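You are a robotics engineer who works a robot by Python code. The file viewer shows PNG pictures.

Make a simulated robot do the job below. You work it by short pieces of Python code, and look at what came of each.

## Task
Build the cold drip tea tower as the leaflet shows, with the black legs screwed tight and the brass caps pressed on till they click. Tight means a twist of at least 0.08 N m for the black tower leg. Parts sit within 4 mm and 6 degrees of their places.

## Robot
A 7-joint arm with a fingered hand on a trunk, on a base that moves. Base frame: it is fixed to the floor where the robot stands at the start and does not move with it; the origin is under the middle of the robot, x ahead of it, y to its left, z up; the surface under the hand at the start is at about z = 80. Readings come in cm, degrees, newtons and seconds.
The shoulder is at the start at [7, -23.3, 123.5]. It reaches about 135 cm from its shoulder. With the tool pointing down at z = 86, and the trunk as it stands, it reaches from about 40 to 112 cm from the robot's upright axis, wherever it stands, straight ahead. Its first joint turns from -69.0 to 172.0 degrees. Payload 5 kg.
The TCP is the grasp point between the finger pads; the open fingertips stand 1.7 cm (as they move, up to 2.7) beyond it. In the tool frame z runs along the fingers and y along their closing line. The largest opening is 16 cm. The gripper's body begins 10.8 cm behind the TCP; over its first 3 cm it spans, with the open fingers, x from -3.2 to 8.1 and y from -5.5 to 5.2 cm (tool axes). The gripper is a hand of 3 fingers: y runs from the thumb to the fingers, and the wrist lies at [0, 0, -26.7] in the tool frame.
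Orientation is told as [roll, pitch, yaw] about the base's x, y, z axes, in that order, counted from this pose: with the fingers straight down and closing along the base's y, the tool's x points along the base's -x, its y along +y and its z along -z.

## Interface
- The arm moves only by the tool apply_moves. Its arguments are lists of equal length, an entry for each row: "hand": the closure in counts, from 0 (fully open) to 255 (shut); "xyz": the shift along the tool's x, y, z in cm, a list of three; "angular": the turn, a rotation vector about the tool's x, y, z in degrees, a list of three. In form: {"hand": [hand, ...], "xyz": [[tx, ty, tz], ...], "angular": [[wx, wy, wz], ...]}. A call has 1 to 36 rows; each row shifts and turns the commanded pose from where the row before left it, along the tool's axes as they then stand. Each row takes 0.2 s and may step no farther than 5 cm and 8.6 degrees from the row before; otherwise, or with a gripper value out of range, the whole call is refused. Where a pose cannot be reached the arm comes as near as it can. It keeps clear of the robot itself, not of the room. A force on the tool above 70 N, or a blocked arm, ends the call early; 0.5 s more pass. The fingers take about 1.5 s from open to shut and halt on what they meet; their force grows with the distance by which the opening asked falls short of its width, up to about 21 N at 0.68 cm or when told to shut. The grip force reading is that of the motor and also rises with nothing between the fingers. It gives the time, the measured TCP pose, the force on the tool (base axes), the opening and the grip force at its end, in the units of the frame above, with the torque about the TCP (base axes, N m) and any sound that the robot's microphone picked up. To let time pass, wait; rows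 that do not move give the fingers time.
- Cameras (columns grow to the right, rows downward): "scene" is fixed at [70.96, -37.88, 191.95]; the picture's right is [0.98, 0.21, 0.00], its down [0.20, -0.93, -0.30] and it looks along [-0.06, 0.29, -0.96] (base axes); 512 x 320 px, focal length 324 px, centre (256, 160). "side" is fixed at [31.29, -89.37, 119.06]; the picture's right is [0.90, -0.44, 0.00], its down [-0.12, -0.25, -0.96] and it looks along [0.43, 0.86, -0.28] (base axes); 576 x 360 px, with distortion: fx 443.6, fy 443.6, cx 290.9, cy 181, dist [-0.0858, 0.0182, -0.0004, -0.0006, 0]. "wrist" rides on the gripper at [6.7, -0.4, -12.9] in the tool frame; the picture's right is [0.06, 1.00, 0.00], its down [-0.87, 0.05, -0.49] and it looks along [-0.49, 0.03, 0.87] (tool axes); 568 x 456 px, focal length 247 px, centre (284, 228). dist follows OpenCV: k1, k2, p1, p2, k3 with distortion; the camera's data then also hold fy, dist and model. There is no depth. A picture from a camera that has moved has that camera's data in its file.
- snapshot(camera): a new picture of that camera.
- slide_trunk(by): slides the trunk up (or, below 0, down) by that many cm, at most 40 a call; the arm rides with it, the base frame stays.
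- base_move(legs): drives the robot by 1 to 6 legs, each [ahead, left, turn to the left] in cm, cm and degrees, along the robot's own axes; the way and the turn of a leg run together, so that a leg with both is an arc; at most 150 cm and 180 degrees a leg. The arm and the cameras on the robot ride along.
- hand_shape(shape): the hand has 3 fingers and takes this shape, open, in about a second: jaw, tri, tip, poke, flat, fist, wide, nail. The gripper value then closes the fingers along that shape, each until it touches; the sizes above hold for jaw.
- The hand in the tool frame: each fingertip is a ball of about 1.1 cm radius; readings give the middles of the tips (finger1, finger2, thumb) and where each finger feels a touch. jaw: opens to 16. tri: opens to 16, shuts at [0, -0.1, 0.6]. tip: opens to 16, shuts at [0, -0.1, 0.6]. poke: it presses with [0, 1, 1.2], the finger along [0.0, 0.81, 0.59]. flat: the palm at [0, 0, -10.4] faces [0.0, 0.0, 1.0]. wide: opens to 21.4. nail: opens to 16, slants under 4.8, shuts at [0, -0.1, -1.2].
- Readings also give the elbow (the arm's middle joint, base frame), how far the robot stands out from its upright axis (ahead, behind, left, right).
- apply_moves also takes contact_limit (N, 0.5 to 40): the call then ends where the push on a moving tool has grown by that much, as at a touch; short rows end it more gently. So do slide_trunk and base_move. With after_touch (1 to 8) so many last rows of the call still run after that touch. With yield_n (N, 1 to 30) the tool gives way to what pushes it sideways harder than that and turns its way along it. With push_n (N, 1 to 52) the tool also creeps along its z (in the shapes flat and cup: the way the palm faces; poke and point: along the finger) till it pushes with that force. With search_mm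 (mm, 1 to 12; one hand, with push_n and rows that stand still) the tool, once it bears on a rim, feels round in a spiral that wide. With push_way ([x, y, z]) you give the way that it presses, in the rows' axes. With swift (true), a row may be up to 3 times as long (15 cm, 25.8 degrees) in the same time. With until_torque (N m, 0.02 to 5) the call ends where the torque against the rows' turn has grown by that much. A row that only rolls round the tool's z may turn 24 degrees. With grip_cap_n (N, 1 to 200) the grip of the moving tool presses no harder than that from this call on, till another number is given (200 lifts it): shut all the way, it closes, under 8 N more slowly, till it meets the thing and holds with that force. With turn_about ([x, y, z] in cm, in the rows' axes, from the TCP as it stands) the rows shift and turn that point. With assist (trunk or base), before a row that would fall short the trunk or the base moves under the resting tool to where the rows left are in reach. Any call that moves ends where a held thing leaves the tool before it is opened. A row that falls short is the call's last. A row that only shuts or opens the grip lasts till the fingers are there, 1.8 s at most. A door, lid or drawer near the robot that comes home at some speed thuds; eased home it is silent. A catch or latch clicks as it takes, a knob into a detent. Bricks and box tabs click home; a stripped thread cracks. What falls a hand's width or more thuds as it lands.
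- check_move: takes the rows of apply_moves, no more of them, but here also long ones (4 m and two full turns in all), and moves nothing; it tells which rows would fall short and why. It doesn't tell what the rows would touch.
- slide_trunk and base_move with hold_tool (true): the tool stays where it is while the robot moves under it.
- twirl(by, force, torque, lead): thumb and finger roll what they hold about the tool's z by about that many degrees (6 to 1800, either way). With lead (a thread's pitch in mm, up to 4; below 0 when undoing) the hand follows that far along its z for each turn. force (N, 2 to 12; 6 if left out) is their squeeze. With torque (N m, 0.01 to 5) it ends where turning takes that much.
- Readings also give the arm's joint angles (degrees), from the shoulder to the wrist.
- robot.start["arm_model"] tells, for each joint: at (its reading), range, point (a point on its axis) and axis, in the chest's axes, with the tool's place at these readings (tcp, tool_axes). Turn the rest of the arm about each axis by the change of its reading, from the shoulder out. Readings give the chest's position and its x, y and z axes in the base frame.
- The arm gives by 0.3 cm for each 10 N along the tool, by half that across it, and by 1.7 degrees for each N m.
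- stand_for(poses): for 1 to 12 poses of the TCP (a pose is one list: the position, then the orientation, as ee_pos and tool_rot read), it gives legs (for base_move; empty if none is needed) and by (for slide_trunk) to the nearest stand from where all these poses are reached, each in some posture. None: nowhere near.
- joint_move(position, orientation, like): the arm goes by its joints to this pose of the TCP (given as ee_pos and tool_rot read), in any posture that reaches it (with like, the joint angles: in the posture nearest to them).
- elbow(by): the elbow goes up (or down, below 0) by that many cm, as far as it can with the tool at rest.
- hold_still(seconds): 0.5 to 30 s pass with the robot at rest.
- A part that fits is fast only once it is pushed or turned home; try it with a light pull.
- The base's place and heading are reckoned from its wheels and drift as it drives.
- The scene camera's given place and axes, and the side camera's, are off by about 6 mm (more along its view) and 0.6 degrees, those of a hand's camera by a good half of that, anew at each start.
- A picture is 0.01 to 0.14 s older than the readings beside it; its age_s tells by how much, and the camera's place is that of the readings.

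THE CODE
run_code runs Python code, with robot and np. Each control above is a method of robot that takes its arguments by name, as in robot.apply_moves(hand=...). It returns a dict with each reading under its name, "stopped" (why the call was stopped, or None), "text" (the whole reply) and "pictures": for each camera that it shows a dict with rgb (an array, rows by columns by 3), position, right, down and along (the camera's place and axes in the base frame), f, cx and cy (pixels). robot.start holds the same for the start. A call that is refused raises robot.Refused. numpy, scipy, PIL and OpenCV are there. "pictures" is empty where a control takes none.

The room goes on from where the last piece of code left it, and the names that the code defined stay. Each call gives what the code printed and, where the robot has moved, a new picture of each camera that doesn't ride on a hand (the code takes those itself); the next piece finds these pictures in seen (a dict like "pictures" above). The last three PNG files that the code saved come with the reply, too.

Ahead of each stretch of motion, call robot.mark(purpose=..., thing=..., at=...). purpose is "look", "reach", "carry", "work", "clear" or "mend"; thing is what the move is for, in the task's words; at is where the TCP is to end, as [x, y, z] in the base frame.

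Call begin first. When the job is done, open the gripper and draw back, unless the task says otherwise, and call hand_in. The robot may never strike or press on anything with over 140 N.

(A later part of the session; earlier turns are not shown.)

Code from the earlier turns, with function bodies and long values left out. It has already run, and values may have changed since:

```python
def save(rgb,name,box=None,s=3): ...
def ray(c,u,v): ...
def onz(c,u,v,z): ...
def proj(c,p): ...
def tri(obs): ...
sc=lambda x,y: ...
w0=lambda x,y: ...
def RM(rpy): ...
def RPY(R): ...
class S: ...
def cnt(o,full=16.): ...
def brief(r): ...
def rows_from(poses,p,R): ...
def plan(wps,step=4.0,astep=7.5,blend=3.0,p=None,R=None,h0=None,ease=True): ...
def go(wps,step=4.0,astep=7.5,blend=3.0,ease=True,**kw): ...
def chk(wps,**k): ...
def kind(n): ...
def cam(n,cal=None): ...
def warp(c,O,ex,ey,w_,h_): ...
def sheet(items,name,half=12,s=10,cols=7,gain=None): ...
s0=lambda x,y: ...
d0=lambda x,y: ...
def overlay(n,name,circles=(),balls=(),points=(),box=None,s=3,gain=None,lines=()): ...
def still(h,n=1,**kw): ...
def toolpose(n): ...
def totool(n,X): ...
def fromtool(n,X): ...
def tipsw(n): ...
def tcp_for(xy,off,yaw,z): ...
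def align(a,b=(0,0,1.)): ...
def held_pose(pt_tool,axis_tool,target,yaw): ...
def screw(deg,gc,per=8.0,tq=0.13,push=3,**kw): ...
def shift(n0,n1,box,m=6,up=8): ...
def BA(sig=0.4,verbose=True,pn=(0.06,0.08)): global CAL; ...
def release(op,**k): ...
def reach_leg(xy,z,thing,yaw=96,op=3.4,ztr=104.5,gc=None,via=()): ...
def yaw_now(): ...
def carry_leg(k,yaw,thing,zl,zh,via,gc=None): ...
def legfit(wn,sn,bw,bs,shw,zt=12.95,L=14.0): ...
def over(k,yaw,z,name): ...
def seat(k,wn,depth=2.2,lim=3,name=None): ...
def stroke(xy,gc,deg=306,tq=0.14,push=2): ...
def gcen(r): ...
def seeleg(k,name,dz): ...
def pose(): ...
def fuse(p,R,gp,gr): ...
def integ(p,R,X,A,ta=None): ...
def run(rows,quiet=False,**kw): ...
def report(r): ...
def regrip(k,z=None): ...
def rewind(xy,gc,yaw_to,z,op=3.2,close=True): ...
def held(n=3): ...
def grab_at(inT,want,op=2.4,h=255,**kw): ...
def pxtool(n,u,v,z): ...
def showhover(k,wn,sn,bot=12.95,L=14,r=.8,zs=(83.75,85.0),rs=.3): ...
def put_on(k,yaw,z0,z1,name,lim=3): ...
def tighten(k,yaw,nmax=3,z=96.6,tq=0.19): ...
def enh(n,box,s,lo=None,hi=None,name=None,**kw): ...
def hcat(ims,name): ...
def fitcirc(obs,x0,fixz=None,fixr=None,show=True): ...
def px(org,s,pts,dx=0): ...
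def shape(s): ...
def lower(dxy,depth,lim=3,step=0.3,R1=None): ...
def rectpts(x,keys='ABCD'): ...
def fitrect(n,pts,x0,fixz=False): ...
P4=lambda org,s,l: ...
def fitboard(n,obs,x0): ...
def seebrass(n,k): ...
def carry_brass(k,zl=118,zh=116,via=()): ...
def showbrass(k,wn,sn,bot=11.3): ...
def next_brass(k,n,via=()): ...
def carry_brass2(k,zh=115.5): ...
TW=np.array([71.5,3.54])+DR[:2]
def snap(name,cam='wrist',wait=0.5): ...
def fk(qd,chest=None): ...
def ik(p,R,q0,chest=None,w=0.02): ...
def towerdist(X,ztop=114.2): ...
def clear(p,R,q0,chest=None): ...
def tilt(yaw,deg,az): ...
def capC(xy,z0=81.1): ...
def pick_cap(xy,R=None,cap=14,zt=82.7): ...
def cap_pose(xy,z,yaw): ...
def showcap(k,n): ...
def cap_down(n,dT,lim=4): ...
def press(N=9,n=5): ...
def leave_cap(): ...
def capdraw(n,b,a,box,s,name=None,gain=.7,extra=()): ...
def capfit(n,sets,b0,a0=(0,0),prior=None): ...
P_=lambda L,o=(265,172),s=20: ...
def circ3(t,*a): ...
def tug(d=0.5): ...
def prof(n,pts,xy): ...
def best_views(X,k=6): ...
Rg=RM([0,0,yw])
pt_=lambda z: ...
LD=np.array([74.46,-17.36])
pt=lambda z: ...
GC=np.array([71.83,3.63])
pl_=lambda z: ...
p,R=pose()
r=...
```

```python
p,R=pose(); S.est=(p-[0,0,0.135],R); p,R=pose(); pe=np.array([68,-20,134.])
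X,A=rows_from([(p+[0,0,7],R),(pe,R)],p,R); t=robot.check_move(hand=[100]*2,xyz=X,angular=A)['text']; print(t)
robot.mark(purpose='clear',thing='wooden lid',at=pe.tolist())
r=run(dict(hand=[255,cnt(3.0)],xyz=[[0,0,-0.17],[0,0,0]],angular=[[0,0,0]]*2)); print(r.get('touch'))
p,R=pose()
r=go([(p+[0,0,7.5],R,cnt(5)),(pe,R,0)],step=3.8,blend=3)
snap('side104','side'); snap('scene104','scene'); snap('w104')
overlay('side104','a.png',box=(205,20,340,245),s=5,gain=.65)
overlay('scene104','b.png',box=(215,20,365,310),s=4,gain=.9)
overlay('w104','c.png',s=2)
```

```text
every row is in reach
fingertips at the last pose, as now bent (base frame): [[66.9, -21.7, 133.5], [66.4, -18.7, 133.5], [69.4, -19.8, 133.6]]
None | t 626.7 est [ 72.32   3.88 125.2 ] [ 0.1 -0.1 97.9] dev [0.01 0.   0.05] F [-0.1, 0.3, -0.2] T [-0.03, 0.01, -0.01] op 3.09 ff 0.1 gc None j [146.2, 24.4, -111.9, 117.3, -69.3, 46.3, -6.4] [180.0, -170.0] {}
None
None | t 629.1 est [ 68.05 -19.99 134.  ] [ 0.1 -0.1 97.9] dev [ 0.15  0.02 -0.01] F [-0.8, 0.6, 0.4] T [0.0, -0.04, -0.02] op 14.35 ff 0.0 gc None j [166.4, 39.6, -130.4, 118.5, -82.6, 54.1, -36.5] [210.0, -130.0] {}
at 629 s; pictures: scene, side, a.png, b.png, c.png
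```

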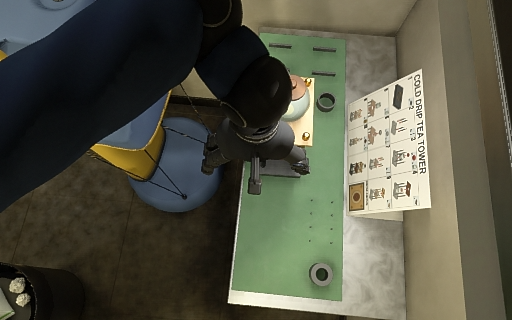

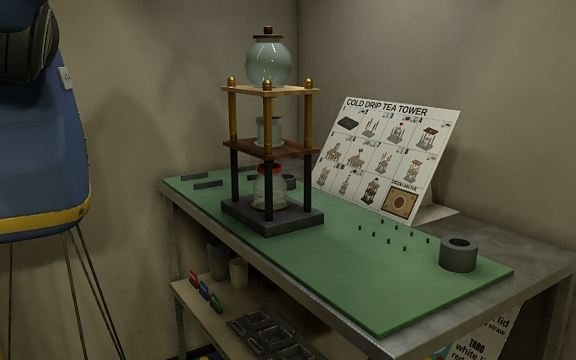

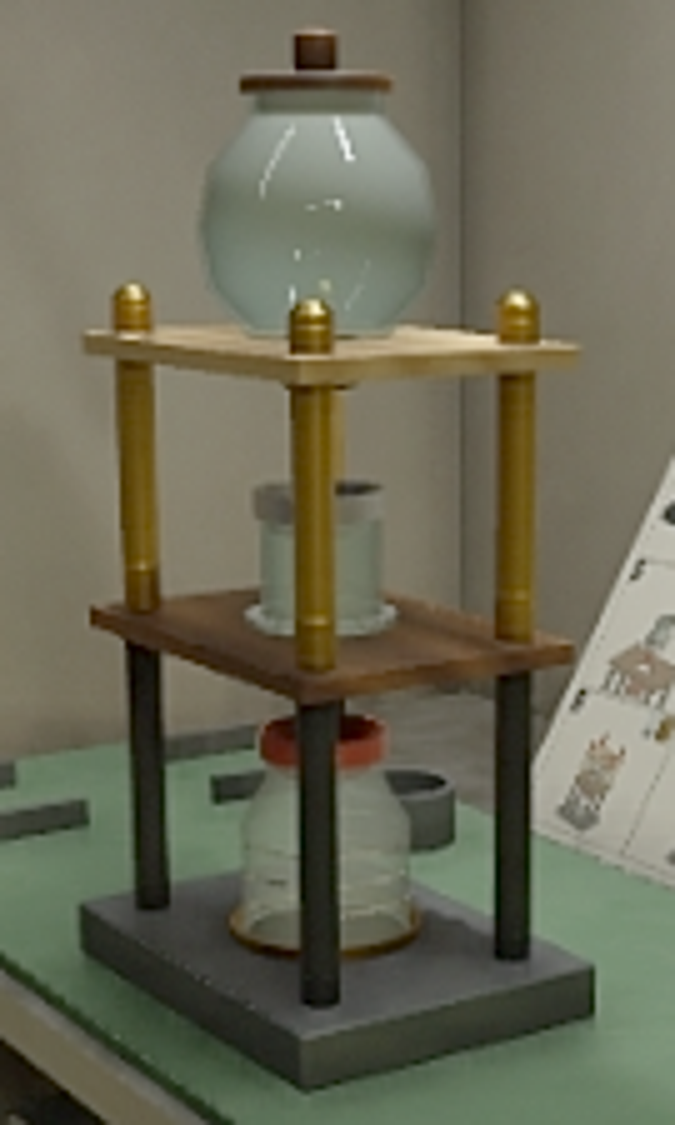

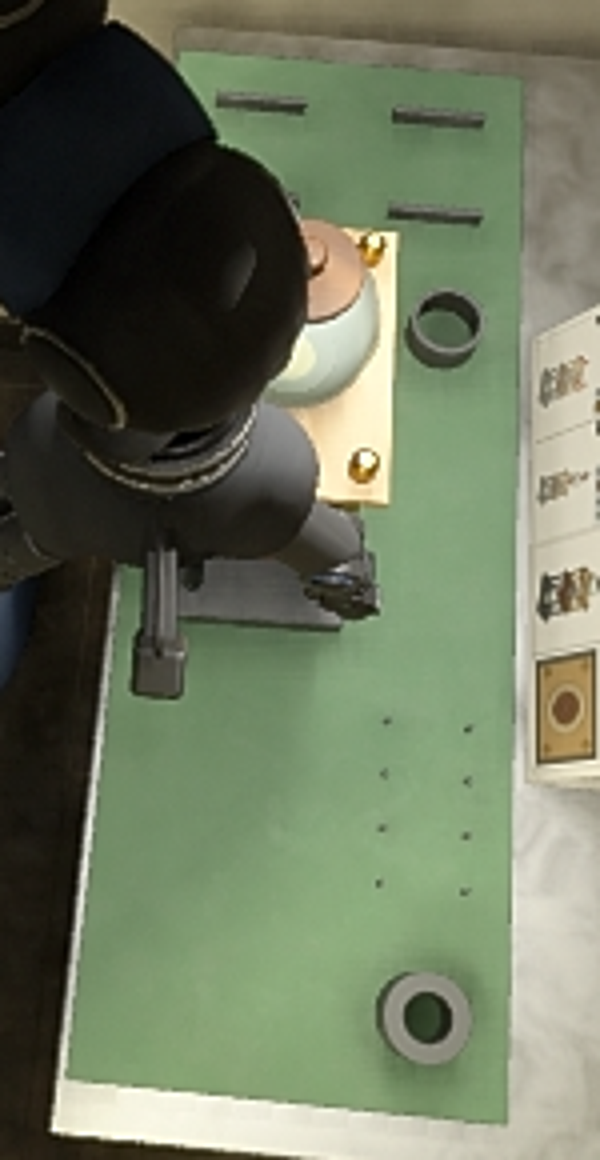

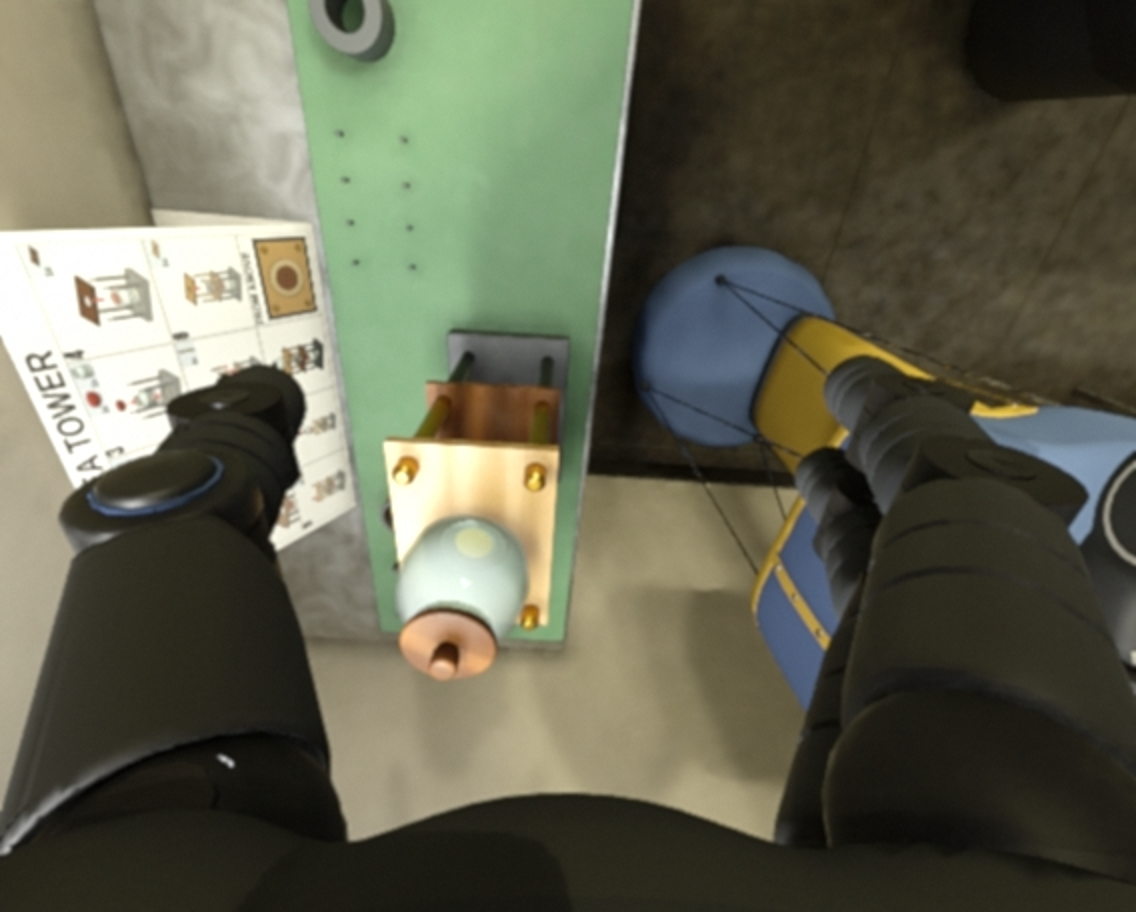

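```python
ax_=[(np.r_[TW,84],np.r_[TW,126])]
a=overlay('side104',None,box=(245,108,295,215),s=9,gain=.65,lines=ax_); b=overlay('side104',None,box=(235,20,305,105),s=11,gain=.65,lines=ax_); hcat([a,b],'a.png')
hcat([overlay('side0',None,box=(150,20,576,360),s=1.8,gain=.7),overlay('side104',None,box=(150,20,576,360),s=1.8,gain=.7)],'b.png')
print(set(l.get('heard') for l in S.log if l.get('heard')), [ (l['clock'],l['heard']) for l in S.log if l.get('heard')])
print(max(np.linalg.norm(l['force']) for l in S.log if 'force' in l))
```

```text
{'snap'} [(521.9, 'snap'), (539.7, 'snap'), (565.8, 'snap'), (584.8, 'snap')]
8.108020720249796
at 629 s; pictures: a.png, b.png
```

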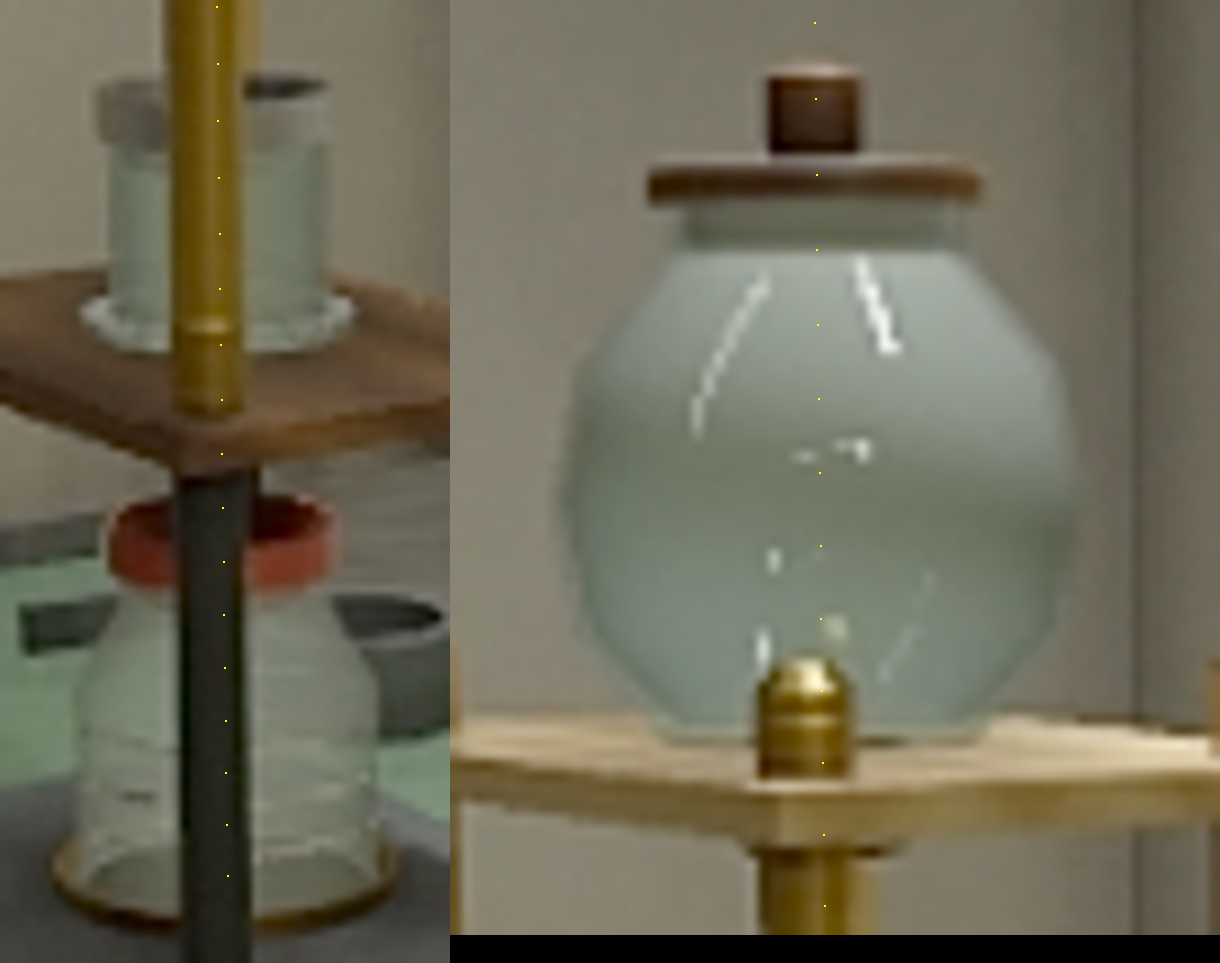

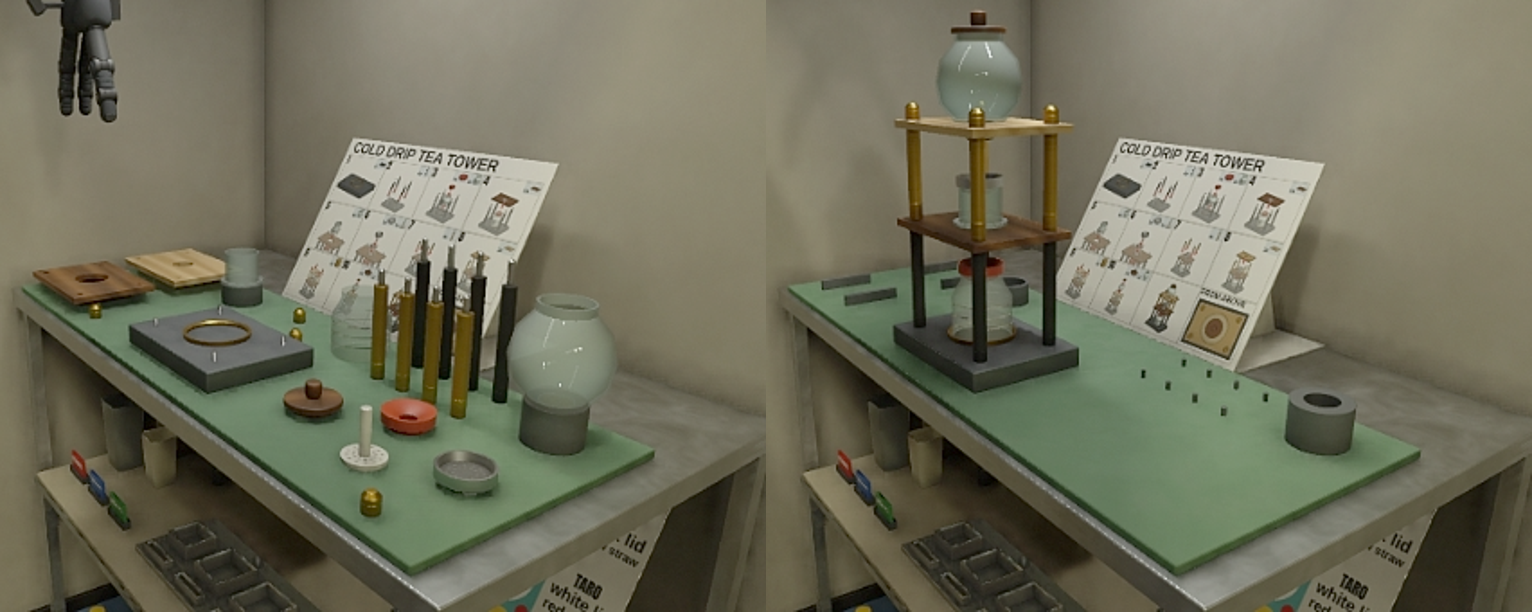

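Request:
hand_in()

```text
Handed in.
```

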